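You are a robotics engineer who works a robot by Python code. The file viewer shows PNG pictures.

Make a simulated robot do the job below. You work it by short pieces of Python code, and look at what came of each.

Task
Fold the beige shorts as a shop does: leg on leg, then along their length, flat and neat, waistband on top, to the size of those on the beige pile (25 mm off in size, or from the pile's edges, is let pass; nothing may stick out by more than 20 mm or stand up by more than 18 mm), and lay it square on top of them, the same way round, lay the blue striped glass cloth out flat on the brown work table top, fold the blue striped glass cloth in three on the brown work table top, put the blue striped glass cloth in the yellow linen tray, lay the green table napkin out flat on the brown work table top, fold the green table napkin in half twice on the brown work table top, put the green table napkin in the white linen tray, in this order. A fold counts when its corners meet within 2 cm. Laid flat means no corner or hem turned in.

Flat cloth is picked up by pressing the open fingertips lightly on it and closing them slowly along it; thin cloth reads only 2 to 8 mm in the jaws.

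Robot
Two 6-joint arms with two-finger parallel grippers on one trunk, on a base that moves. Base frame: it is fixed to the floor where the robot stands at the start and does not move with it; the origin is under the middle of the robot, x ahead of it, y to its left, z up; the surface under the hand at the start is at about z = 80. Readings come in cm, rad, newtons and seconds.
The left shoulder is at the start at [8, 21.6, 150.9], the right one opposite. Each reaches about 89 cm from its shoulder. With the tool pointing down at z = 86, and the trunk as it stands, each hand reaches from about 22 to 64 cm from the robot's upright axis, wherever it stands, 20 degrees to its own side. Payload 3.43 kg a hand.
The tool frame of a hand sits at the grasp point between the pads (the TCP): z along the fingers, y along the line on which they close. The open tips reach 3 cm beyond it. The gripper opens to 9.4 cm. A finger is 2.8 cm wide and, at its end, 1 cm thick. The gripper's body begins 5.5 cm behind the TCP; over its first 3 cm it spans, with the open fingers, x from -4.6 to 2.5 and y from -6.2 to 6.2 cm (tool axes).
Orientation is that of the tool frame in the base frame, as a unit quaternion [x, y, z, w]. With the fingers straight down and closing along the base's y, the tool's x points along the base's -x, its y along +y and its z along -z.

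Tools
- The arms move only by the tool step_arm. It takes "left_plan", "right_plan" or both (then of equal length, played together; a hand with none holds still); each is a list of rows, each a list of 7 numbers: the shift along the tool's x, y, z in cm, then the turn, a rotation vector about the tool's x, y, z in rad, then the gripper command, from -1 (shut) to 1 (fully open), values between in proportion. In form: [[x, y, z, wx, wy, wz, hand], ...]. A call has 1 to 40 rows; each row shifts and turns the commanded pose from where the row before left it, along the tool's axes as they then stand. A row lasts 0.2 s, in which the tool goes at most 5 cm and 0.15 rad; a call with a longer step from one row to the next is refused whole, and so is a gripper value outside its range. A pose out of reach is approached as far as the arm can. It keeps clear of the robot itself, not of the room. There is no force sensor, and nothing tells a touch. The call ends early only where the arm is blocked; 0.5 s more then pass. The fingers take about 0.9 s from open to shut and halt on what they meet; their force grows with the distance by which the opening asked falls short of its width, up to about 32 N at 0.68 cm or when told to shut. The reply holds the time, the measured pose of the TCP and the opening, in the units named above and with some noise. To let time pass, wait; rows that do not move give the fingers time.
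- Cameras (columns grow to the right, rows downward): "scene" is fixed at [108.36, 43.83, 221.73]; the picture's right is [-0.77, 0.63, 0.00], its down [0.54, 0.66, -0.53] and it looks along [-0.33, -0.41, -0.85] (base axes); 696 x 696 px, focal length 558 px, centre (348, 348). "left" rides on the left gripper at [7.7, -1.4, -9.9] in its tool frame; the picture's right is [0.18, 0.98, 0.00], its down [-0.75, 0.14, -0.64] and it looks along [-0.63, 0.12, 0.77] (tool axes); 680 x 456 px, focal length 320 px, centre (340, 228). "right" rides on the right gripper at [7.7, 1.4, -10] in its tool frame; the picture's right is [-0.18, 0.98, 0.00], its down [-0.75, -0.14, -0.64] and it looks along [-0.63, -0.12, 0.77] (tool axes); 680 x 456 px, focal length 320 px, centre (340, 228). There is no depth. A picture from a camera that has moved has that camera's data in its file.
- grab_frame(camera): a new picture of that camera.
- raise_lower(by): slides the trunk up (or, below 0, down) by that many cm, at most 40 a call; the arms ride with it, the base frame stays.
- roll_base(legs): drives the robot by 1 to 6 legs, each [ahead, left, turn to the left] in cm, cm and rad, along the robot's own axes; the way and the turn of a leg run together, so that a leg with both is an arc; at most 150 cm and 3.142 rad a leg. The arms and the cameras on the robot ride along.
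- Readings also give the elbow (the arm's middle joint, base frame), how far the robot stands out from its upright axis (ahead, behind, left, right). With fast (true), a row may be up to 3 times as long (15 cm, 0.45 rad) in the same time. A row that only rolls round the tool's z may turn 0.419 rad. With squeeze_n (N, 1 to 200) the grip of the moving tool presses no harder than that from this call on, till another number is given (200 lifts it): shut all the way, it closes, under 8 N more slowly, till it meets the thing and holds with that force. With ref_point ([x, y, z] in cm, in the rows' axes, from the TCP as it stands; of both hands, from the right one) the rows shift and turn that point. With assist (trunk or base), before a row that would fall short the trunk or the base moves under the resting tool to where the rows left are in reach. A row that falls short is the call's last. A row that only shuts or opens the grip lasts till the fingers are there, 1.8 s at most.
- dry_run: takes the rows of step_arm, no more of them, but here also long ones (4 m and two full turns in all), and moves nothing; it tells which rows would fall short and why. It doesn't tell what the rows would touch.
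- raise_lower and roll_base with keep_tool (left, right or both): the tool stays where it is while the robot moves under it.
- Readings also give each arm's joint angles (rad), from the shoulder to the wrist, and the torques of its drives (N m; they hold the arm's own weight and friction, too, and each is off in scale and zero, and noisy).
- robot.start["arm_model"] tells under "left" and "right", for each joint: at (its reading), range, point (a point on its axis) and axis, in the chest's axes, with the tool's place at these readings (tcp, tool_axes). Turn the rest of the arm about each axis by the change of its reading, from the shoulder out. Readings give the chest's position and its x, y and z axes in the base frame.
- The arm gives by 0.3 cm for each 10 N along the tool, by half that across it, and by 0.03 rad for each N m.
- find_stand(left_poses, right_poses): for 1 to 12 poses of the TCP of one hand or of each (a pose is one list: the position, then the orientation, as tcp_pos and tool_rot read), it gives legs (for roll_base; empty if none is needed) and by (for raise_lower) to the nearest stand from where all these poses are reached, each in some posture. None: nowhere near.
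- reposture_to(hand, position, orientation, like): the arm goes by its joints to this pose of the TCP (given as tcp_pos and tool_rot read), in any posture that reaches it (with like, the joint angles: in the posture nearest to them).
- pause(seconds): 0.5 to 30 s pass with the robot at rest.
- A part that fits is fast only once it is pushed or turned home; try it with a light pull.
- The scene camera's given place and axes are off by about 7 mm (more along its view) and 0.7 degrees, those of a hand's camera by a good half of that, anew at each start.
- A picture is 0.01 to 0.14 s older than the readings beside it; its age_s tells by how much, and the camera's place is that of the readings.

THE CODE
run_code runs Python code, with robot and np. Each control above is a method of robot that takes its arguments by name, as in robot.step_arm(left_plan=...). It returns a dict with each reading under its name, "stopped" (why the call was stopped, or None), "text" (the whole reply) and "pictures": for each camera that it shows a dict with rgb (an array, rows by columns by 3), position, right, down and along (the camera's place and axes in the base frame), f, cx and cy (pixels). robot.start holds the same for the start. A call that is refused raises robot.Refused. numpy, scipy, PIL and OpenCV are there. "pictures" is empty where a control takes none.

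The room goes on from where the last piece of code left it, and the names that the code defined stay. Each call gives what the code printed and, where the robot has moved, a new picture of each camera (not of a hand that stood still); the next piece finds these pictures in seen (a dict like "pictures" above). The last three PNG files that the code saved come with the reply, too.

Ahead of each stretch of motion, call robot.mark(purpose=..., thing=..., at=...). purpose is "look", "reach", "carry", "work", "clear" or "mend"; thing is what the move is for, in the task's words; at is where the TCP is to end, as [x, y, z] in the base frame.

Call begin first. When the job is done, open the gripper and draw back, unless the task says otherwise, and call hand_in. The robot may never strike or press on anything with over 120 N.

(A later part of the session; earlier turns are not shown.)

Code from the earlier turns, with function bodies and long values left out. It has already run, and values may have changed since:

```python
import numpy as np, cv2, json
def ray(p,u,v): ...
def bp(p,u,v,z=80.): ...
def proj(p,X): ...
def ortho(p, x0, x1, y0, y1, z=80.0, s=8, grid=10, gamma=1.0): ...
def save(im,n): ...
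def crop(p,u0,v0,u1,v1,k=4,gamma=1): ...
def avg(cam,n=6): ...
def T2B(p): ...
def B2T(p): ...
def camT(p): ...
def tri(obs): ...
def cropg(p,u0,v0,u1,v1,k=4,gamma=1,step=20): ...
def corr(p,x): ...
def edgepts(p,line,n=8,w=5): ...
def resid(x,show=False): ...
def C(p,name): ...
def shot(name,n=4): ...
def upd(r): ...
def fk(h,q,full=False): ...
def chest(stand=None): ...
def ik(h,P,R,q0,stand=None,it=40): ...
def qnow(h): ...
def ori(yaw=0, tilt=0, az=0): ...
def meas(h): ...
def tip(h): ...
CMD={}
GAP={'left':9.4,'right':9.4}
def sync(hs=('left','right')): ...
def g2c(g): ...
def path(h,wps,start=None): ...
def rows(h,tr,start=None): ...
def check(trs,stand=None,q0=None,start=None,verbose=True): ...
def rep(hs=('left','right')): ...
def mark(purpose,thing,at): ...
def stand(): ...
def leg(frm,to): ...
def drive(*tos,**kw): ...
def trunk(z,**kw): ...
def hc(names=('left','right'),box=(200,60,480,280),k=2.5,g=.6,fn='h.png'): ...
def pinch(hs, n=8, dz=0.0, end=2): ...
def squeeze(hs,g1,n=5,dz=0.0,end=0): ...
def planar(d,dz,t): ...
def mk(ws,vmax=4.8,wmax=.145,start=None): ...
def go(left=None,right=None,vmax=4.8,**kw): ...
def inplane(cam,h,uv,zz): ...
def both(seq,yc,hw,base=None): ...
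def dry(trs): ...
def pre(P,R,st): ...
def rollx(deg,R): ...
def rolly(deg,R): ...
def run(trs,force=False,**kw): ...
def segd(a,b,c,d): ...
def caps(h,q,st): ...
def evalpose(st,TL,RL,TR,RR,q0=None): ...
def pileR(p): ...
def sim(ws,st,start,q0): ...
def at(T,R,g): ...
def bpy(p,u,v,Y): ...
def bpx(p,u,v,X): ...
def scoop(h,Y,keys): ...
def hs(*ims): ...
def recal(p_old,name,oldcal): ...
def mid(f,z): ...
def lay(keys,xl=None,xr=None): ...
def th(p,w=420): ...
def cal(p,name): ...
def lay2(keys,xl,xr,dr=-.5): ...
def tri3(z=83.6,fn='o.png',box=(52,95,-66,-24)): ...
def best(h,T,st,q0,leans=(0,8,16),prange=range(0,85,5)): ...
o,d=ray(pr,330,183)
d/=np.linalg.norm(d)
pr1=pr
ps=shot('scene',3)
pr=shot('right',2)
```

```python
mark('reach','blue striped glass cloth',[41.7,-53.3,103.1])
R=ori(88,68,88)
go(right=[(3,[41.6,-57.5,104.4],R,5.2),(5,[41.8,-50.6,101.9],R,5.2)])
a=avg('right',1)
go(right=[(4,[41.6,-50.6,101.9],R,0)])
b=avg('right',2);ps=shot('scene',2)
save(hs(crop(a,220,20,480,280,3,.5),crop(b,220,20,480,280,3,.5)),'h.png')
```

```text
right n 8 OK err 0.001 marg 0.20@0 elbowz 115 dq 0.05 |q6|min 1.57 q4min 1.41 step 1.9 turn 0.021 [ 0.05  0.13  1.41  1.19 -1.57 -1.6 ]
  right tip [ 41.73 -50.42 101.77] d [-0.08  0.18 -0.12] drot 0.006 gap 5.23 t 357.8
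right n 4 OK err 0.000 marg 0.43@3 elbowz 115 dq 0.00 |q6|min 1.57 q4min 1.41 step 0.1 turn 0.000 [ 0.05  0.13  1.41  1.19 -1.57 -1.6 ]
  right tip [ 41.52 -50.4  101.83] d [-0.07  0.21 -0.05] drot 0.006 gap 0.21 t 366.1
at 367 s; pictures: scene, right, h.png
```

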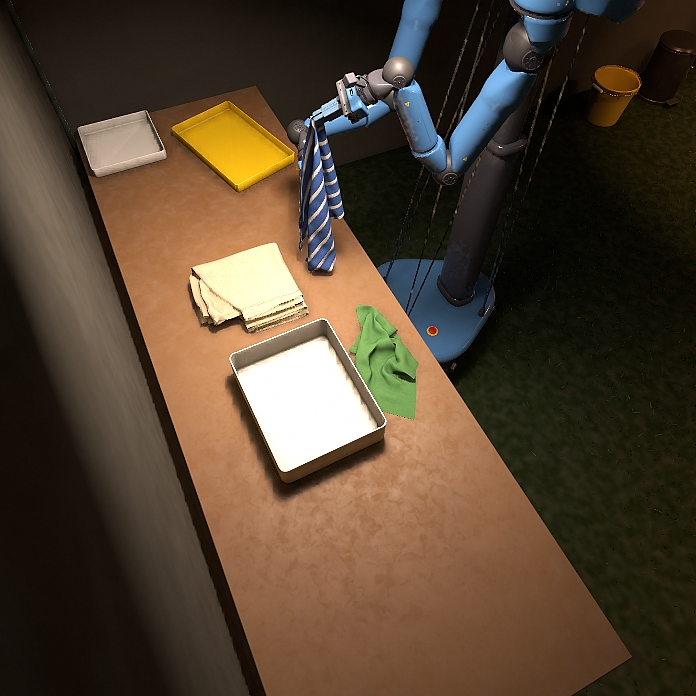

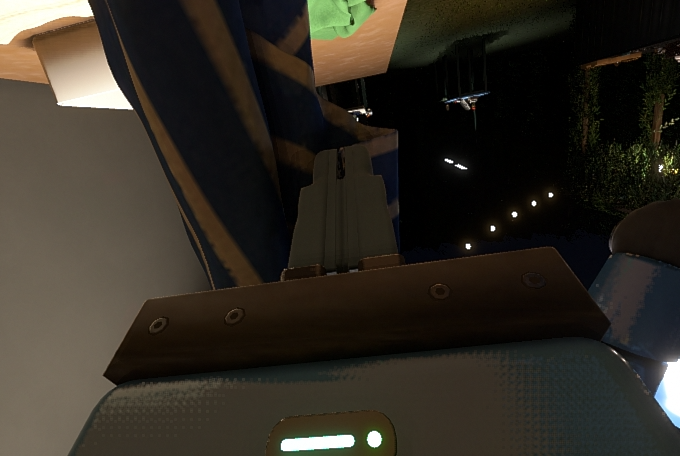

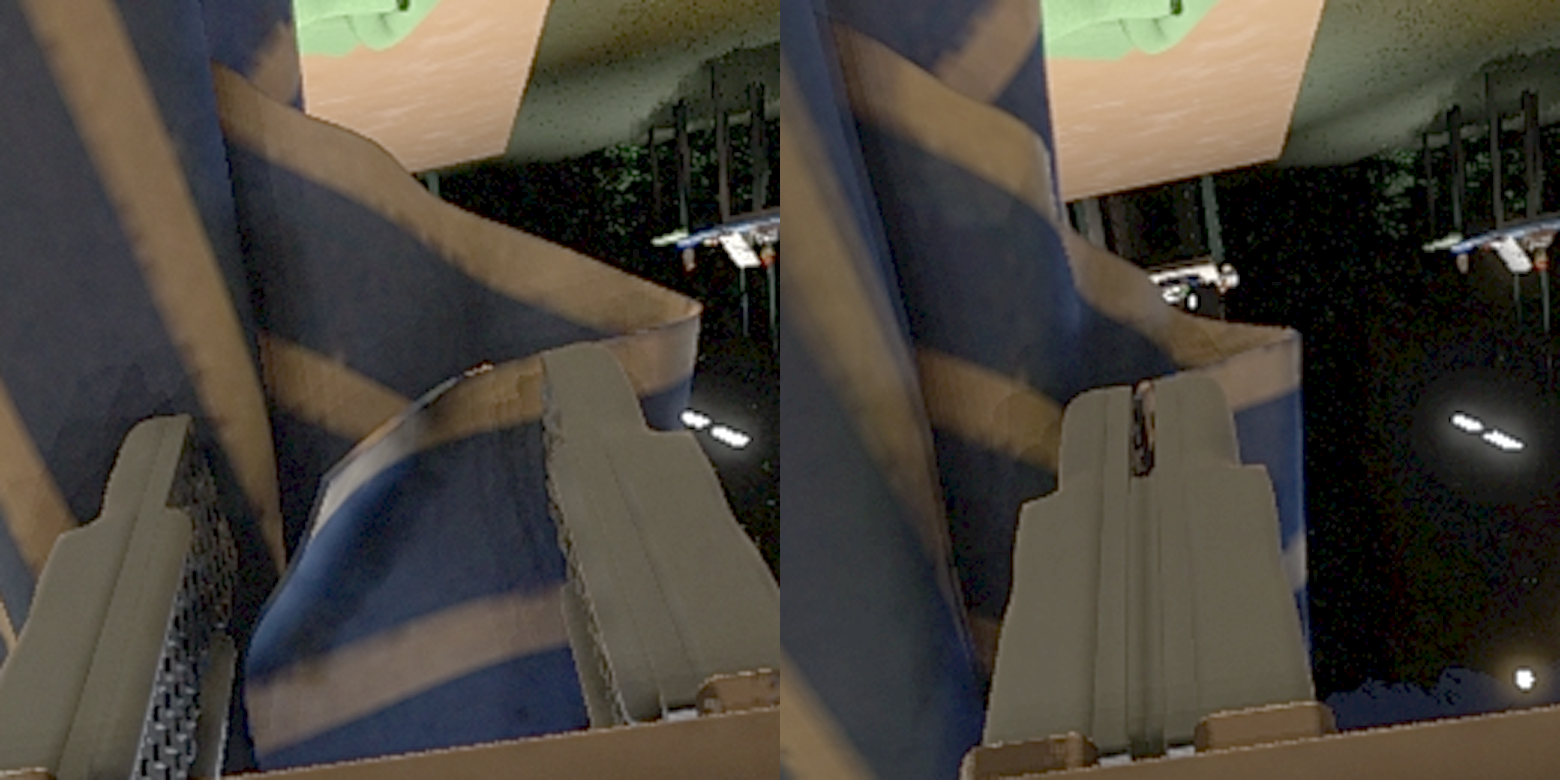

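```python
mark('carry','blue striped glass cloth',[48,-49,139])
L=[(5,[46,-44,133],ori(-160,58,-20),0),(5,[48,-39,136],ori(-125,59,-10),0),(6,[50.5,-35,138],ori(-90,60,0),0)]
Rr=[(5,[42,-57.5,110],ori(90,66,68),0),(5,[45.5,-61.5,122.5],ori(90,63,38),0),(6,[50.5,-63,138],ori(90,60,0),0)]
trs=mk(dict(left=L,right=Rr))
print([round(float(np.linalg.norm((a[0]+3*a[1][:,2])-(b[0]+3*b[1][:,2]))),1) for a,b in zip(trs['left'],trs['right'])])
run(trs)
ps=shot('scene',2);pl=shot('left',2);pr=shot('right',2)
save(cropg(ps,220,40,400,300,5,.7,20),'b.png')
```

```text
[29.5, 28.7, 27.8, 27.3, 27.0, 26.7, 26.5, 26.4, 26.4, 26.4, 26.3, 26.3, 26.7, 27.2, 27.8, 28.0]
left n 16 OK err 0.001 marg 0.05@7 elbowz 117 dq 0.10 |q6|min 1.70 q4min 2.45 step 1.4 turn 0.114 [-0.26  0.45  2.45 -0.23 -1.86 -1.51]
right n 16 OK err 0.000 marg 0.08@12 elbowz 114 dq 0.18 |q6|min 1.42 q4min 1.47 step 3.6 turn 0.129 [-0.25  0.45  2.45 -0.23 -1.86 -1.51]
  left tip [ 50.42 -34.72 138.03] d [-0.08  0.28  0.04] drot 0.005 gap 0.3 t 370.7
  right tip [ 50.3  -62.7  137.92] d [-0.2   0.3  -0.09] drot 0.005 gap 0.21 t 370.7
at 372 s; pictures: scene, right, left, b.png
```

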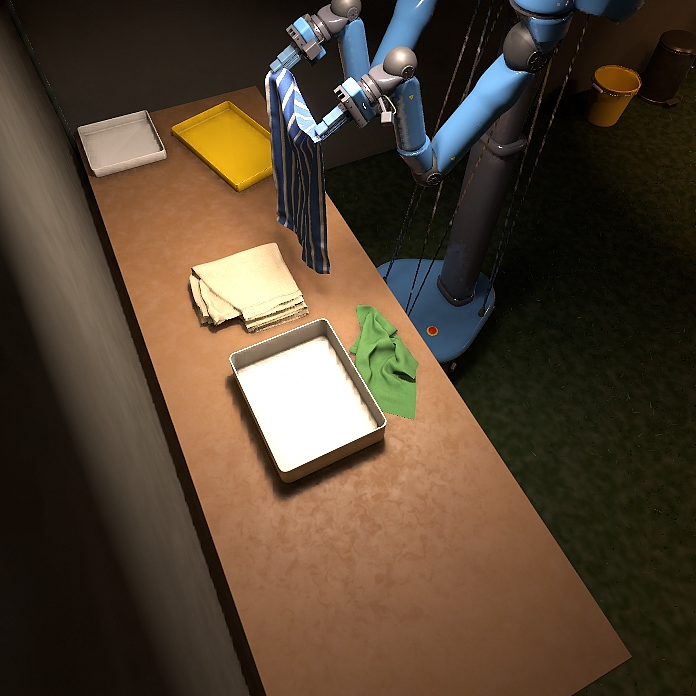

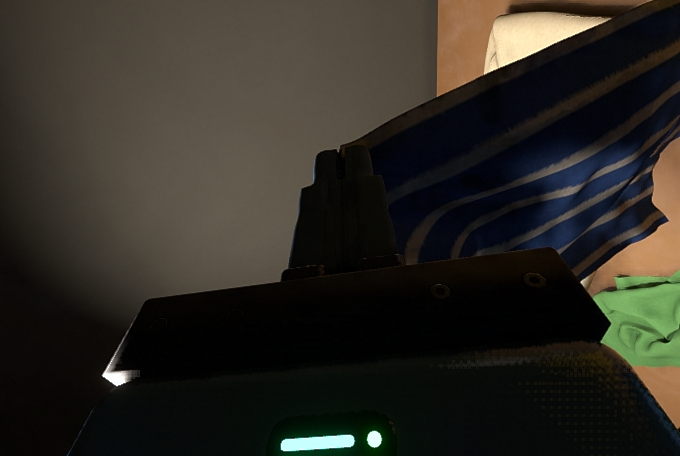

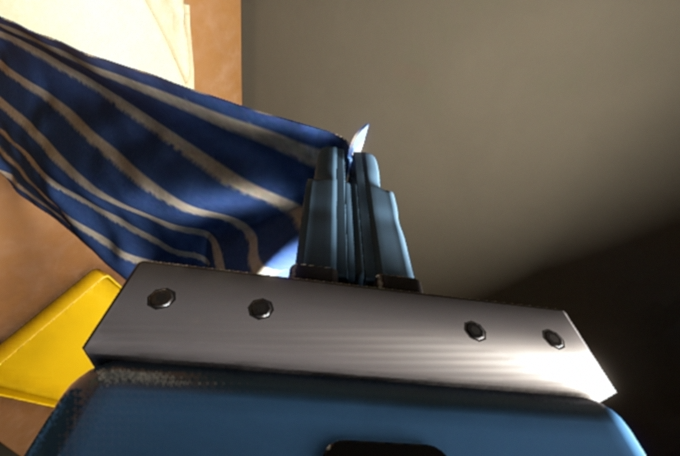

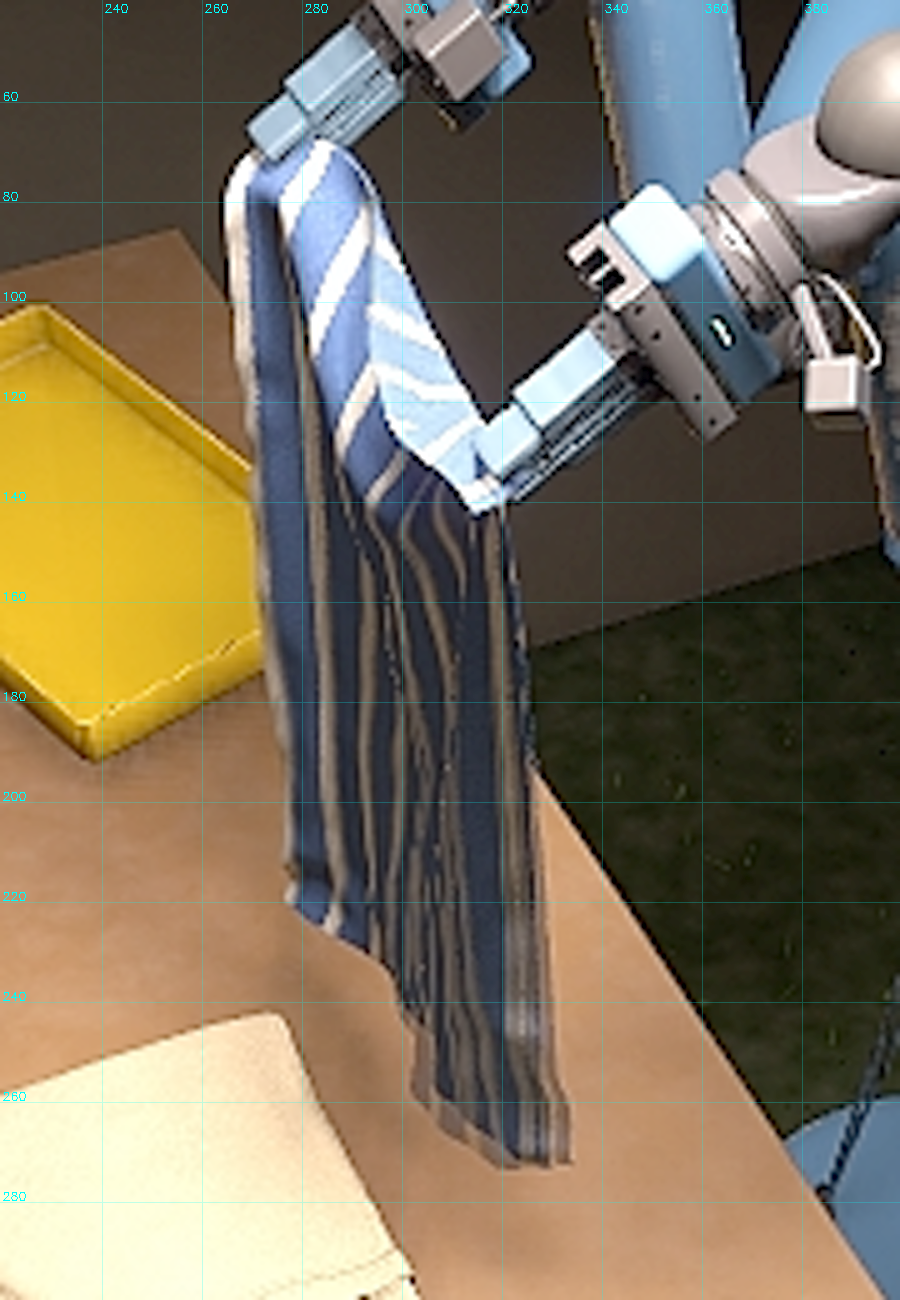

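```python
ps=shot('scene',3);pl=shot('left',2);pr=shot('right',2)
save(cropg(ps,250,190,350,290,8,.7,10),'b.png')
save(cropg(pr,560,100,680,260,5,.5,10),'a.png')
```

```text
at 373 s; pictures: b.png, a.png
```

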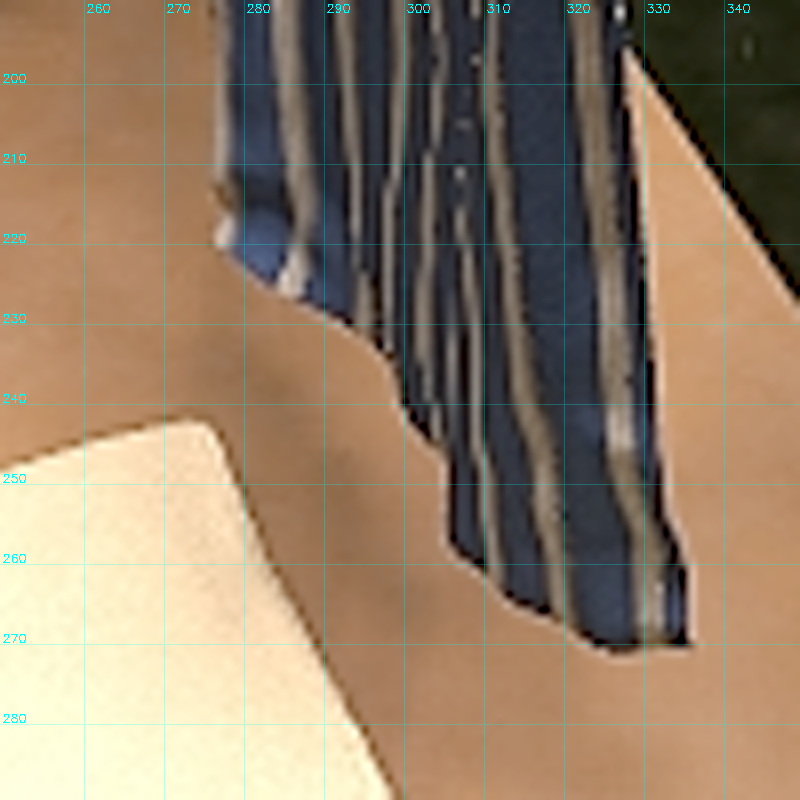

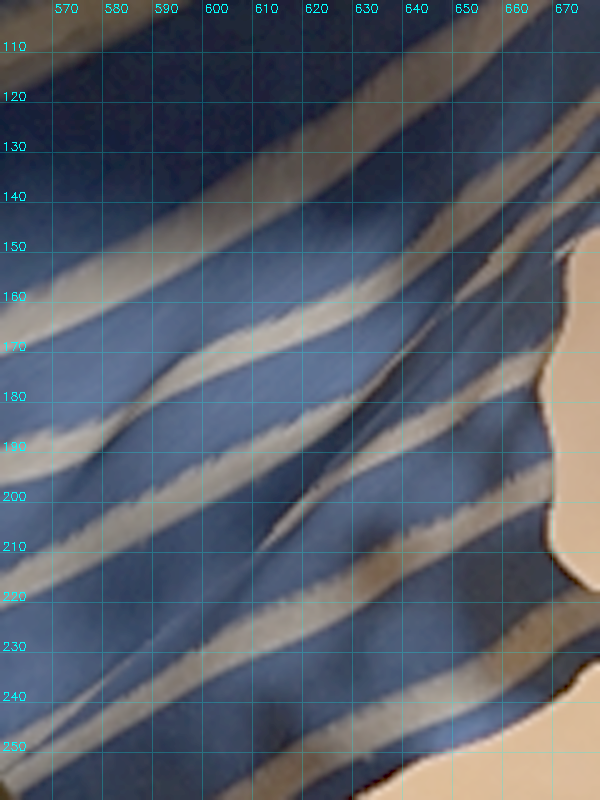

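```python
print(tri([(ps,320,268),(pr,670,196)]),tri([(ps,311,263),(pr,668,171)]),tri([(ps,331,270),(pr,680,221)]))
start={h:(CMD[h][0],CMD[h][1],GAP[h]) for h in('left','right')};q0={h:qnow(h) for h in start}
s=stand();print(s)
```

```text
(array([ 50.38, -36.82,  89.08]), array([0.06, 0.06])) (array([ 51.97, -40.08,  88.77]), array([0.04, 0.04])) (array([ 47.9 , -34.15,  89.76]), array([0.06, 0.06]))
[-6.96320910e+00 -4.89955786e+01  3.09350210e-03  1.50740000e+02]
at 373 s; pictures: none, as the robot has not moved
```

```python
yc=47.
def two(seq,yc,hw,dl=0.,dr=0.):
    L=[(n,[X+dl,yc+hw,z],ori(-90,t,0),g) for n,X,z,t,g in seq];Rr=[(n,[X+dr,yc-hw,z],ori(90,t,0),g) for n,X,z,t,g in seq];return dict(left=L,right=Rr)
st=(8,yc,0,s[3])
s1={h:(start[h][0]+[8-s[0],yc-s[1],0],start[h][1],start[h][2]) for h in start}
seq=[(9,91.5,133,55,None),(3,92,128.6,52,None),(3,85,125,48,None),(2,78.5,120,45,None),(4,67,110,40,None),(6,51,95,33,None),(3,43.5,85.5,28,None),(3,38.2,81.8,24,None)]
W=two(seq,yc,14.1,dl=1.5)
e,q=sim(W,st,s1,q0)
# self-collision check with the dry run, as seen from the present stand
Wp={h:[(n,*pre(P,R,st),g) for n,P,R,g in w] for h,w in W.items()}
trs=mk(Wp);print(len(trs['left']));dry(trs)
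```

```text
left n 33 OK err 0.001 marg 0.14@0 elbowz 114 dq 0.18 |q6|min 0.89 q4min 1.22 step 4.6 turn 0.030 [-0.48 -0.47  1.72 -0.25 -0.89 -0.97]
right n 33 OK err 0.001 marg 0.14@0 elbowz 114 dq 0.17 |q6|min 0.89 q4min 1.31 step 4.3 turn 0.030 [-0.53 -0.5   1.74 -0.27 -0.89 -0.9 ]
33
every row is in reach
at 373 s; pictures: scene
```

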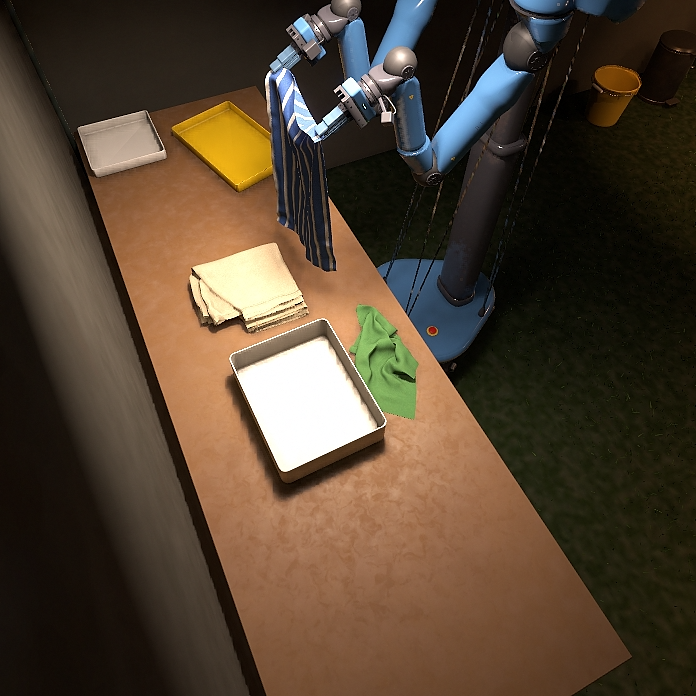

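```python
mark('carry','blue striped glass cloth',[63,47,139])
drive((-10,37,0),(8,47,0))
ps=shot('scene',1)
```

```text
drive [[-2.9, 86.0, -0.0], [18.0, 10.0, 0.0]] stopped None stand [ 8.  46.7] -0.3 deg z 150.8 dt 9.4
at 380 s; pictures: scene, right, left
```

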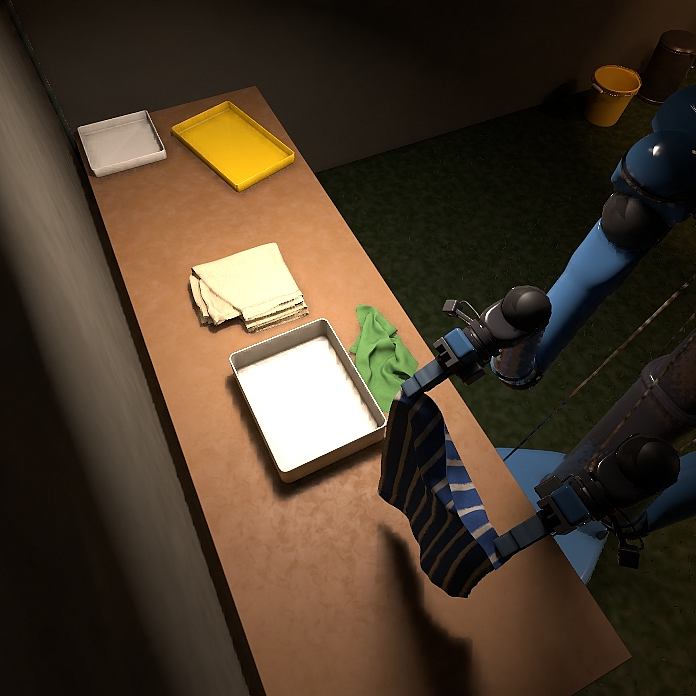

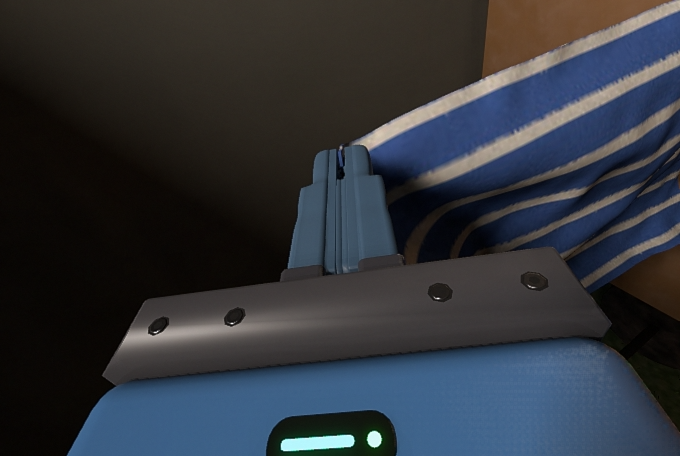

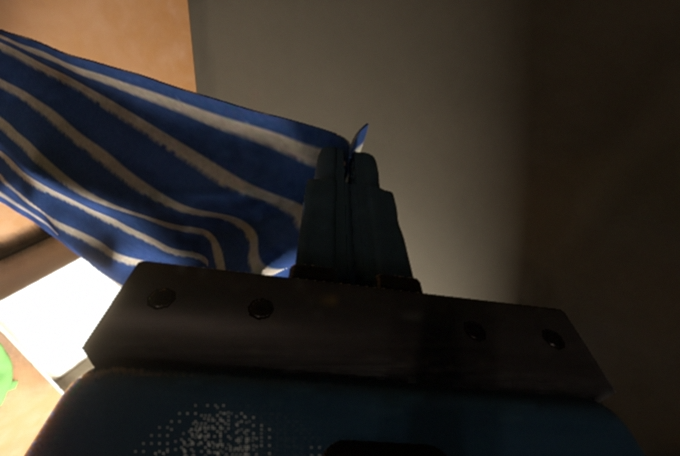

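```python
mark('work','blue striped glass cloth',[37.7,47,84.5])
seq=[(11,91.5,133,55,None),(3,92,128.8,52,None),(3,85,125,48,None),(2,78.5,120,45,None),(4,67,110,40,None),(6,51,95,33,None),(3,43.5,85.5,28,None),(3,38.4,81.8,24,None)]
go(**two(seq,yc,14.3,dl=1.5))
ps=shot('scene',3);pl=shot('left',2);pr=shot('right',2)
save(ortho(ps,25,100,15,85,80.3,s=12,grid=5),'o.png')
```

```text
left n 35 OK err 0.001 marg 0.13@0 elbowz 114 dq 0.15 |q6|min 0.88 q4min 1.23 step 4.3 turn 0.030 [-0.45 -0.47  1.72 -0.23 -0.88 -1.  ]
right n 35 OK err 0.001 marg 0.12@0 elbowz 114 dq 0.14 |q6|min 0.89 q4min 1.30 step 4.3 turn 0.030 [-0.53 -0.49  1.73 -0.27 -0.89 -0.91]
  left tip [39.87 61.37 81.79] d [-0.04  0.08 -0.01] drot 0.007 gap 0.3 t 388.3
  right tip [38.37 32.63 81.93] d [-0.02 -0.07  0.13] drot 0.008 gap 0.21 t 388.3
at 389 s; pictures: scene, right, left, o.png
```

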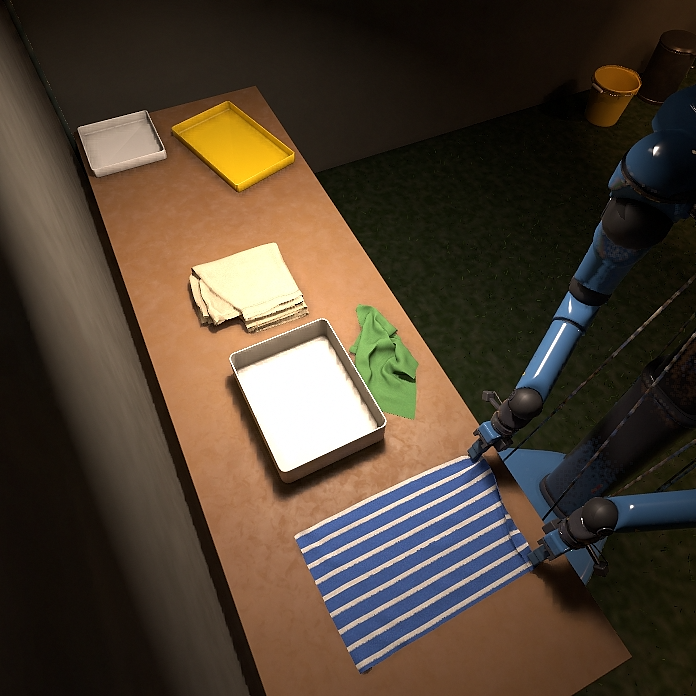

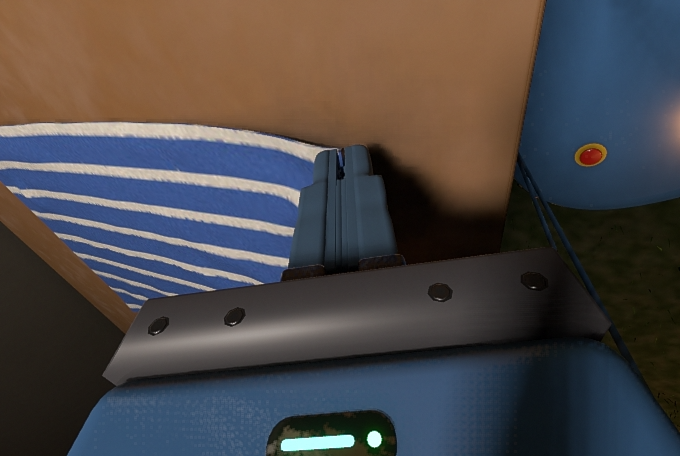

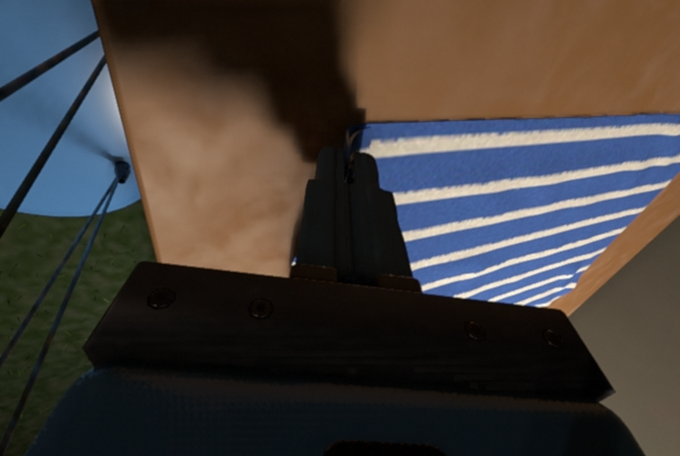

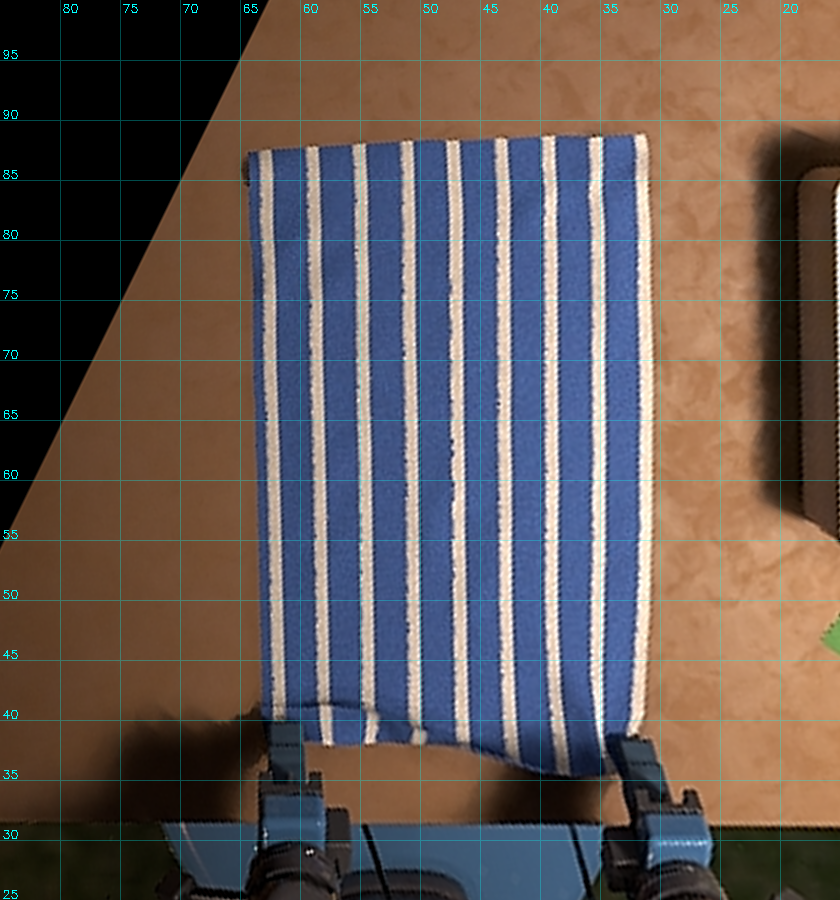

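```python
mark('clear','blue striped glass cloth',[35,47,95])
seq=[(3,37.6,82.0,20,4.5),(4,33,82.0,10,4.5),(4,34,92,2,4.0)]
go(**two(seq,yc,14.3,dl=1.0))
ps=shot('scene',5);pl=shot('left',3);pr=shot('right',3)
save(ortho(ps,25,100,15,85,80.2,s=12,grid=5),'o.png')
save(hs(ortho(pl,30,50,48,68,80.2,s=30,grid=5,gamma=.6),ortho(pr,30,50,26,46,80.2,s=30,grid=5,gamma=.7)),'a.png')
```

```text
left n 11 OK err 0.001 marg 0.39@10 elbowz 117 dq 0.15 |q6|min 0.90 q4min 1.73 step 3.5 turn 0.046 [-0.37 -0.46  2.11 -0.01 -1.62 -1.2 ]
right n 11 OK err 0.001 marg 0.40@10 elbowz 117 dq 0.15 |q6|min 0.91 q4min 1.74 step 3.5 turn 0.046 [-0.42 -0.47  2.12 -0.01 -1.61 -1.16]
  left tip [34.93 61.46 91.93] d [-0.06  0.17 -0.07] drot 0.004 gap 4.0 t 391.9
  right tip [34.17 32.74 91.79] d [ 0.17  0.05 -0.21] drot 0.004 gap 3.97 t 391.9
at 392 s; pictures: scene, right, left, o.png, a.png
```

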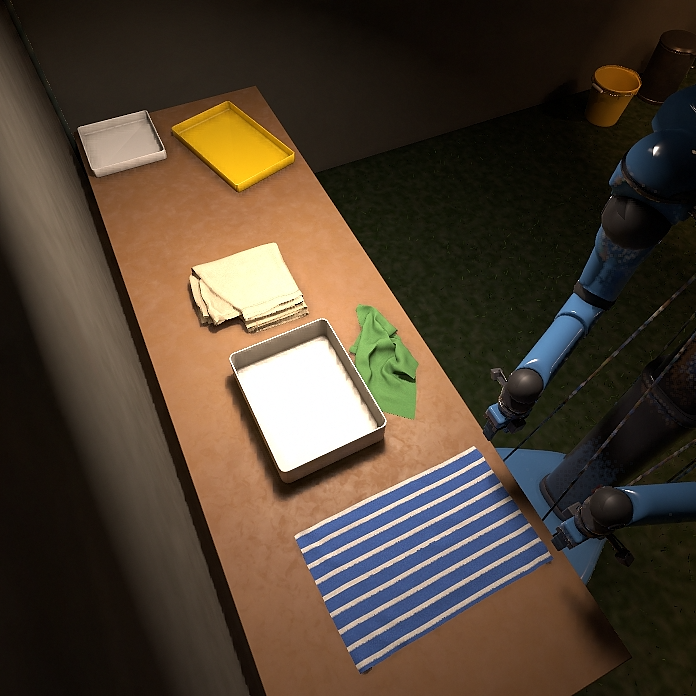

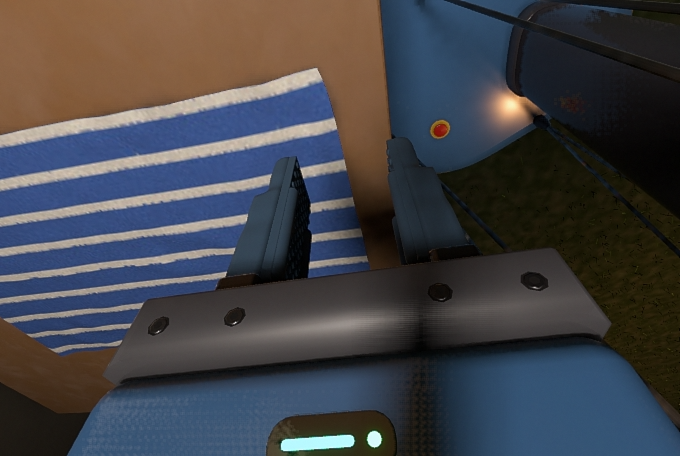

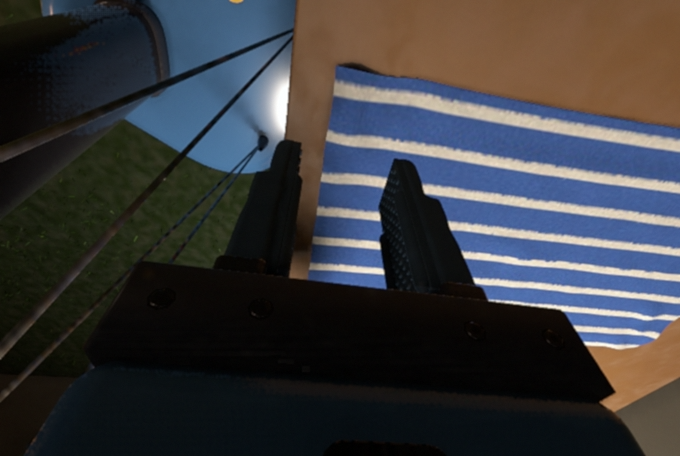

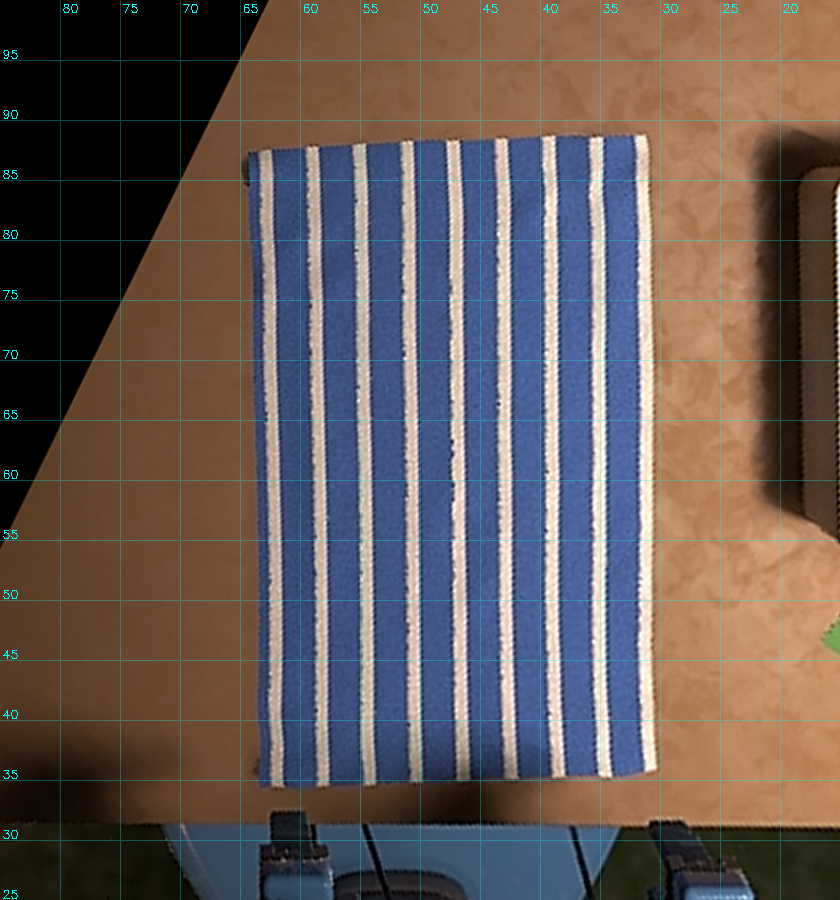

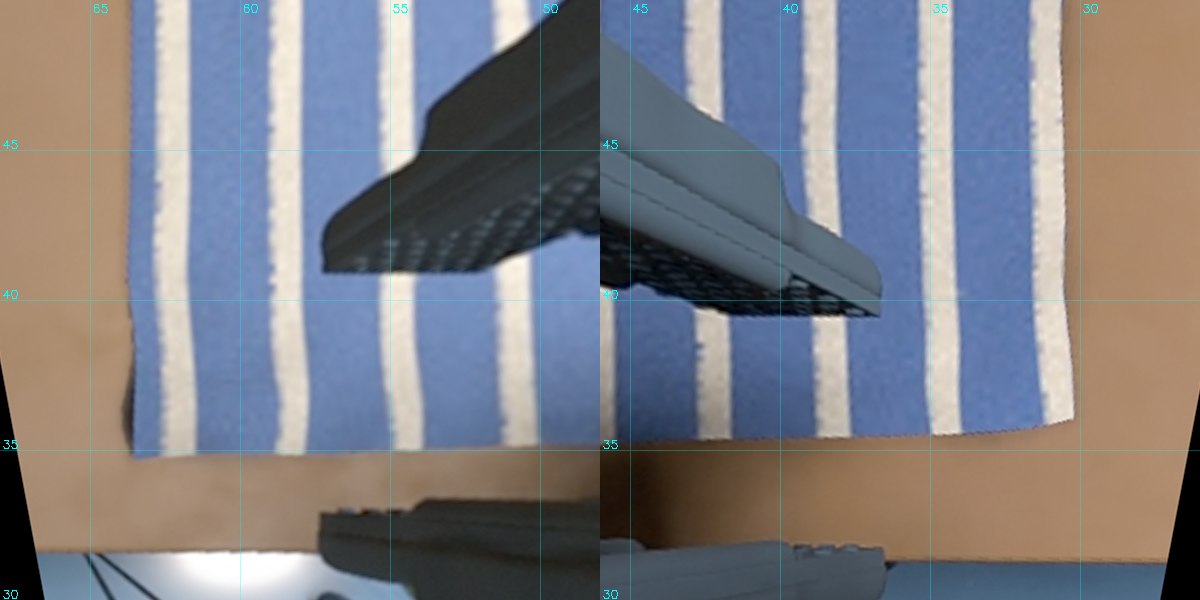

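```python
save(cropg(ps,335,630,400,690,12,.7,10),'b.png')
YL,YR=61.6,32.2
def pair(seq,yl,yr,dl=0.,dr=0.):
    return dict(left=[(n,[X+dl,yl,z],ori(-90,t,0),g) for n,X,z,t,g in seq],right=[(n,[X+dr,yr,z],ori(90,t,0),g) for n,X,z,t,g in seq])
s=stand();start={h:(CMD[h][0],CMD[h][1],GAP[h]) for h in('left','right')};q0={h:qnow(h) for h in start}
for tz in(145,143):
    st=(s[0],s[1],np.degrees(s[2]),tz)
    s1={h:(start[h][0]+[0,0,tz-s[3]],start[h][1],start[h][2]) for h in start}
    seq=[(4,38,80,0,3.6),(4,37,86,8,0),(6,33,98,22,0),(4,34,94,15,0),(4,41,90,0,0),(5,50.5,81.6,-15,0),(4,56,82.5,-8,4),(5,66,88,0,4),(3,69.5,80,0,3.6),(5,60,92,10,0),(6,41,81.7,20,0)]
    W=pair(seq,YL,YR);e,q=sim(W,st,s1,q0)
    Wp={h:[(n,*pre(P,R,st),g) for n,P,R,g in w[:6]] for h,w in W.items()};dry(mk(Wp))
```

```text
left n 58 OK err 0.001 marg 0.02@15 elbowz 109 dq 0.30 |q6|min 1.14 q4min 0.46 step 4.3 turn 0.070 [-0.38 -0.47  1.93 -0.14 -1.14 -1.15]
right n 58 OK err 0.001 marg 0.02@15 elbowz 109 dq 0.31 |q6|min 1.13 q4min 0.41 step 4.3 turn 0.070 [-0.4  -0.46  1.92 -0.14 -1.14 -1.14]
every row is in reach
left n 58 BAD err 0.001 marg -0.04@15 elbowz 107 dq 0.26 |q6|min 1.20 q4min 0.67 step 4.3 turn 0.070 [-0.38 -0.48  2.   -0.14 -1.2  -1.16]
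right n 58 BAD err 0.001 marg -0.04@15 elbowz 107 dq 0.26 |q6|min 1.20 q4min 0.64 step 4.3 turn 0.070 [-0.4  -0.47  1.99 -0.14 -1.2  -1.15]
left hand would fall short: row 13, 14 (row 13: joint 3 at its end (1 is at the shoulder); short by 0.7 cm and 0.017 rad; another posture of the arm reaches the last pose; with assist the robot looks for a place from which the rows are in reach)
right hand would fall short: row 13, 14 (row 13: joint 3 at its end (1 is at the shoulder); short by 0.5 cm and 0.0 rad; another posture of the arm reaches the last pose; with assist the robot looks for a place from which the rows are in reach)
at 392 s; pictures: scene, b.png
```

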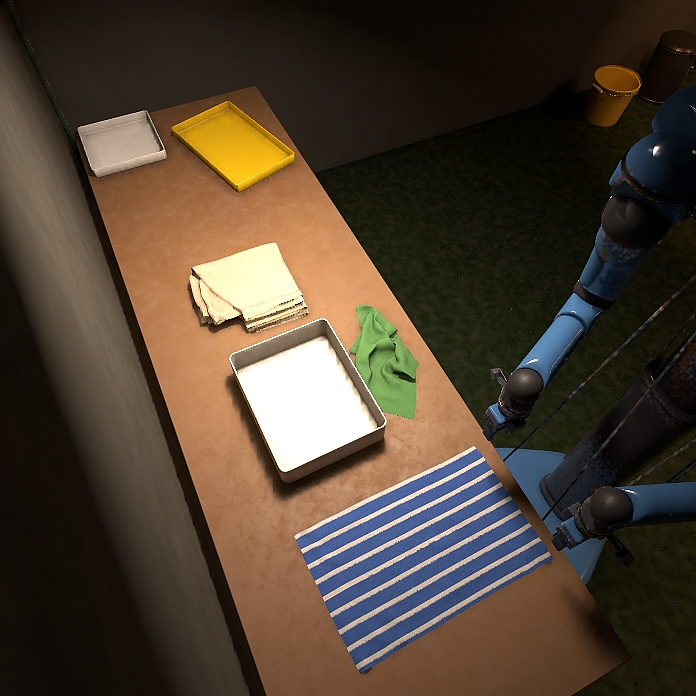

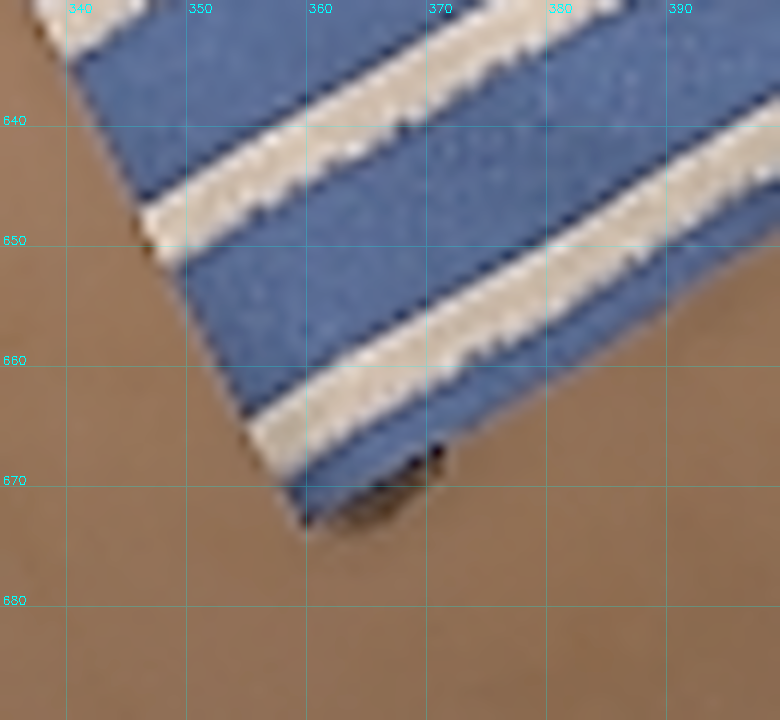

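```python
upd(robot.pause(seconds=1.5))
mark('reach','blue striped glass cloth',[38,47,82.9])
G=3.6
go(**pair([(4,37.5,83,0,G),(2,37.5,80.7,0,G),(2,37.5,79.9,0,G)],YL,YR,dr=.9))
a=[avg(h,1) for h in('left','right')]
squeeze(['left','right'],2.0,4)
b=[avg(h,1) for h in('left','right')]
save(np.vstack([hs(*[crop(p,230,70,460,230,3,.6) for p in x]) for x in(a,b)]),'h.png')
```

```text
left n 8 OK err 0.001 marg 0.41@0 elbowz 115 dq 0.12 |q6|min 1.31 q4min 1.62 step 3.1 turn 0.010 [-0.3  -0.31  1.62  0.   -1.31 -1.26]
right n 8 OK err 0.001 marg 0.42@0 elbowz 115 dq 0.14 |q6|min 1.32 q4min 1.59 step 3.4 turn 0.010 [-0.31 -0.28  1.59 -0.   -1.32 -1.27]
  left tip [37.49 61.68 80.14] d [-0.03  0.08  0.24] drot 0.006 gap 3.56 t 395.3
  right tip [38.46 32.32 80.13] d [0.05 0.14 0.23] drot 0.007 gap 3.57 t 395.3
left n 4 OK err 0.000 marg 0.69@0 elbowz 115 dq 0.00 |q6|min 1.31 q4min 1.61 step 0.0 turn 0.000 [-0.3  -0.3   1.61  0.   -1.31 -1.26]
right n 4 OK err 0.000 marg 0.69@0 elbowz 115 dq 0.00 |q6|min 1.32 q4min 1.59 step 0.0 turn 0.000 [-0.31 -0.27  1.59  0.   -1.32 -1.27]
  left tip [37.56 61.7  80.13] d [0.06 0.1  0.23] drot 0.003 gap 1.93 t 399.1
  right tip [38.47 32.32 80.18] d [0.06 0.13 0.28] drot 0.005 gap 1.99 t 399.1
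at 399 s; pictures: scene, right, left, h.png
```

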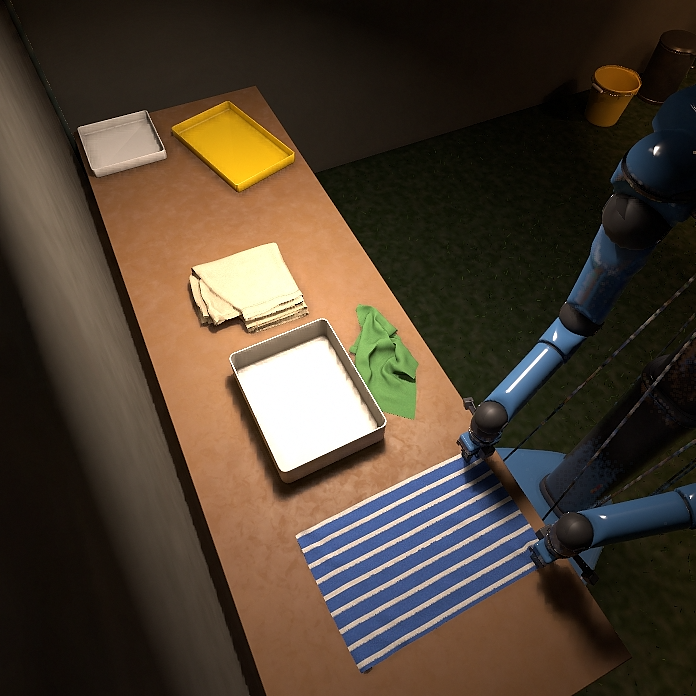

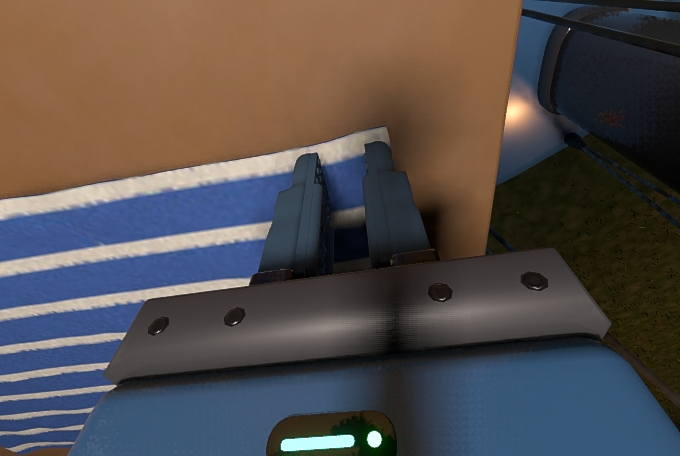

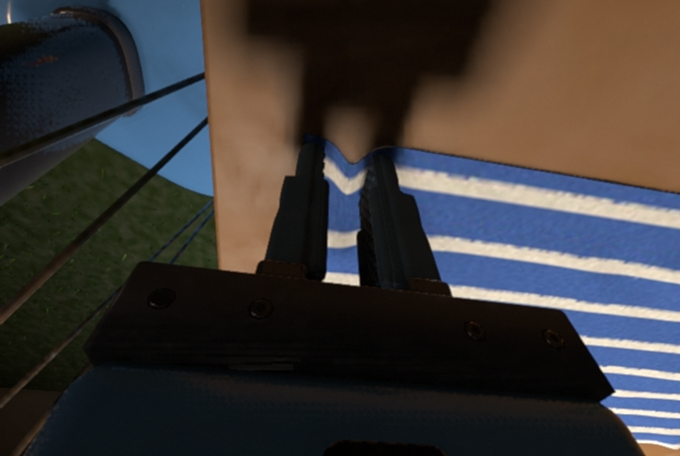

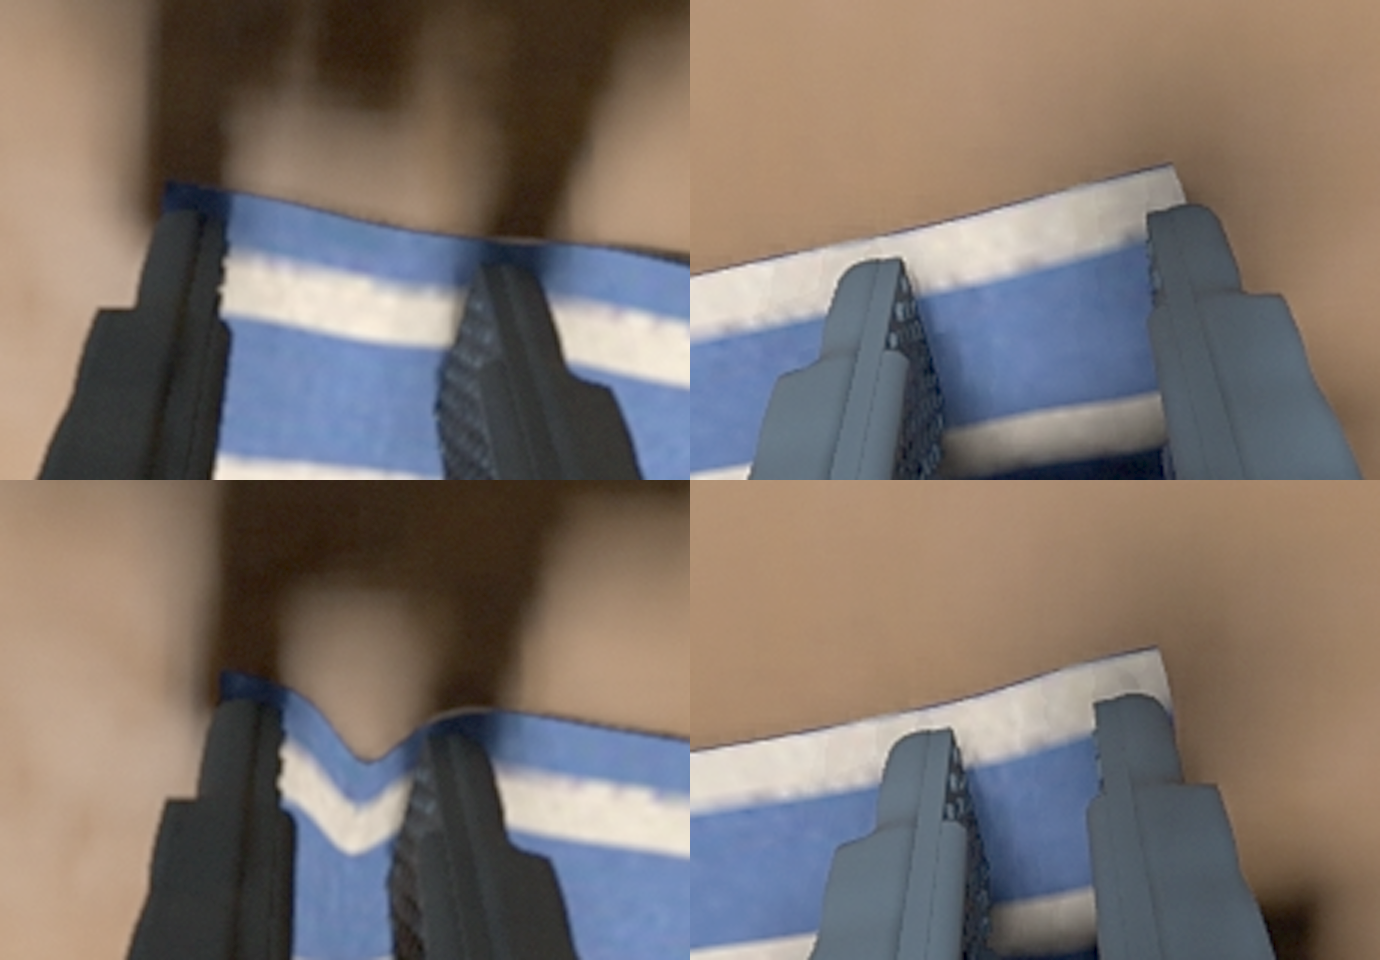

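```python
pL,RL=CMD['left'];pR,RR=CMD['right']
go(left=[(3,None,None,1.0)],right=[(1,[38.4,YR,79.75],None,2.0),(2,[38.5,YR,79.75],None,1.0)])
b=[avg(h,1) for h in('left','right')]
save(hs(*[crop(p,230,70,460,230,3,.6) for p in b]),'h.png')
```

```text
left n 3 OK err 0.000 marg 0.70@0 elbowz 115 dq 0.00 |q6|min 1.31 q4min 1.61 step 0.0 turn 0.000 [-0.3  -0.3   1.61  0.   -1.31 -1.26]
right n 3 OK err 0.000 marg 0.69@2 elbowz 115 dq 0.00 |q6|min 1.31 q4min 1.58 step 0.2 turn 0.000 [-0.3  -0.27  1.58  0.   -1.31 -1.27]
  left tip [37.52 61.72 80.13] d [0.   0.12 0.23] drot 0.006 gap 0.97 t 401.0
  right tip [38.58 32.33 80.22] d [0.07 0.14 0.47] drot 0.003 gap 0.93 t 401.0
at 401 s; pictures: scene, right, left, h.png
```

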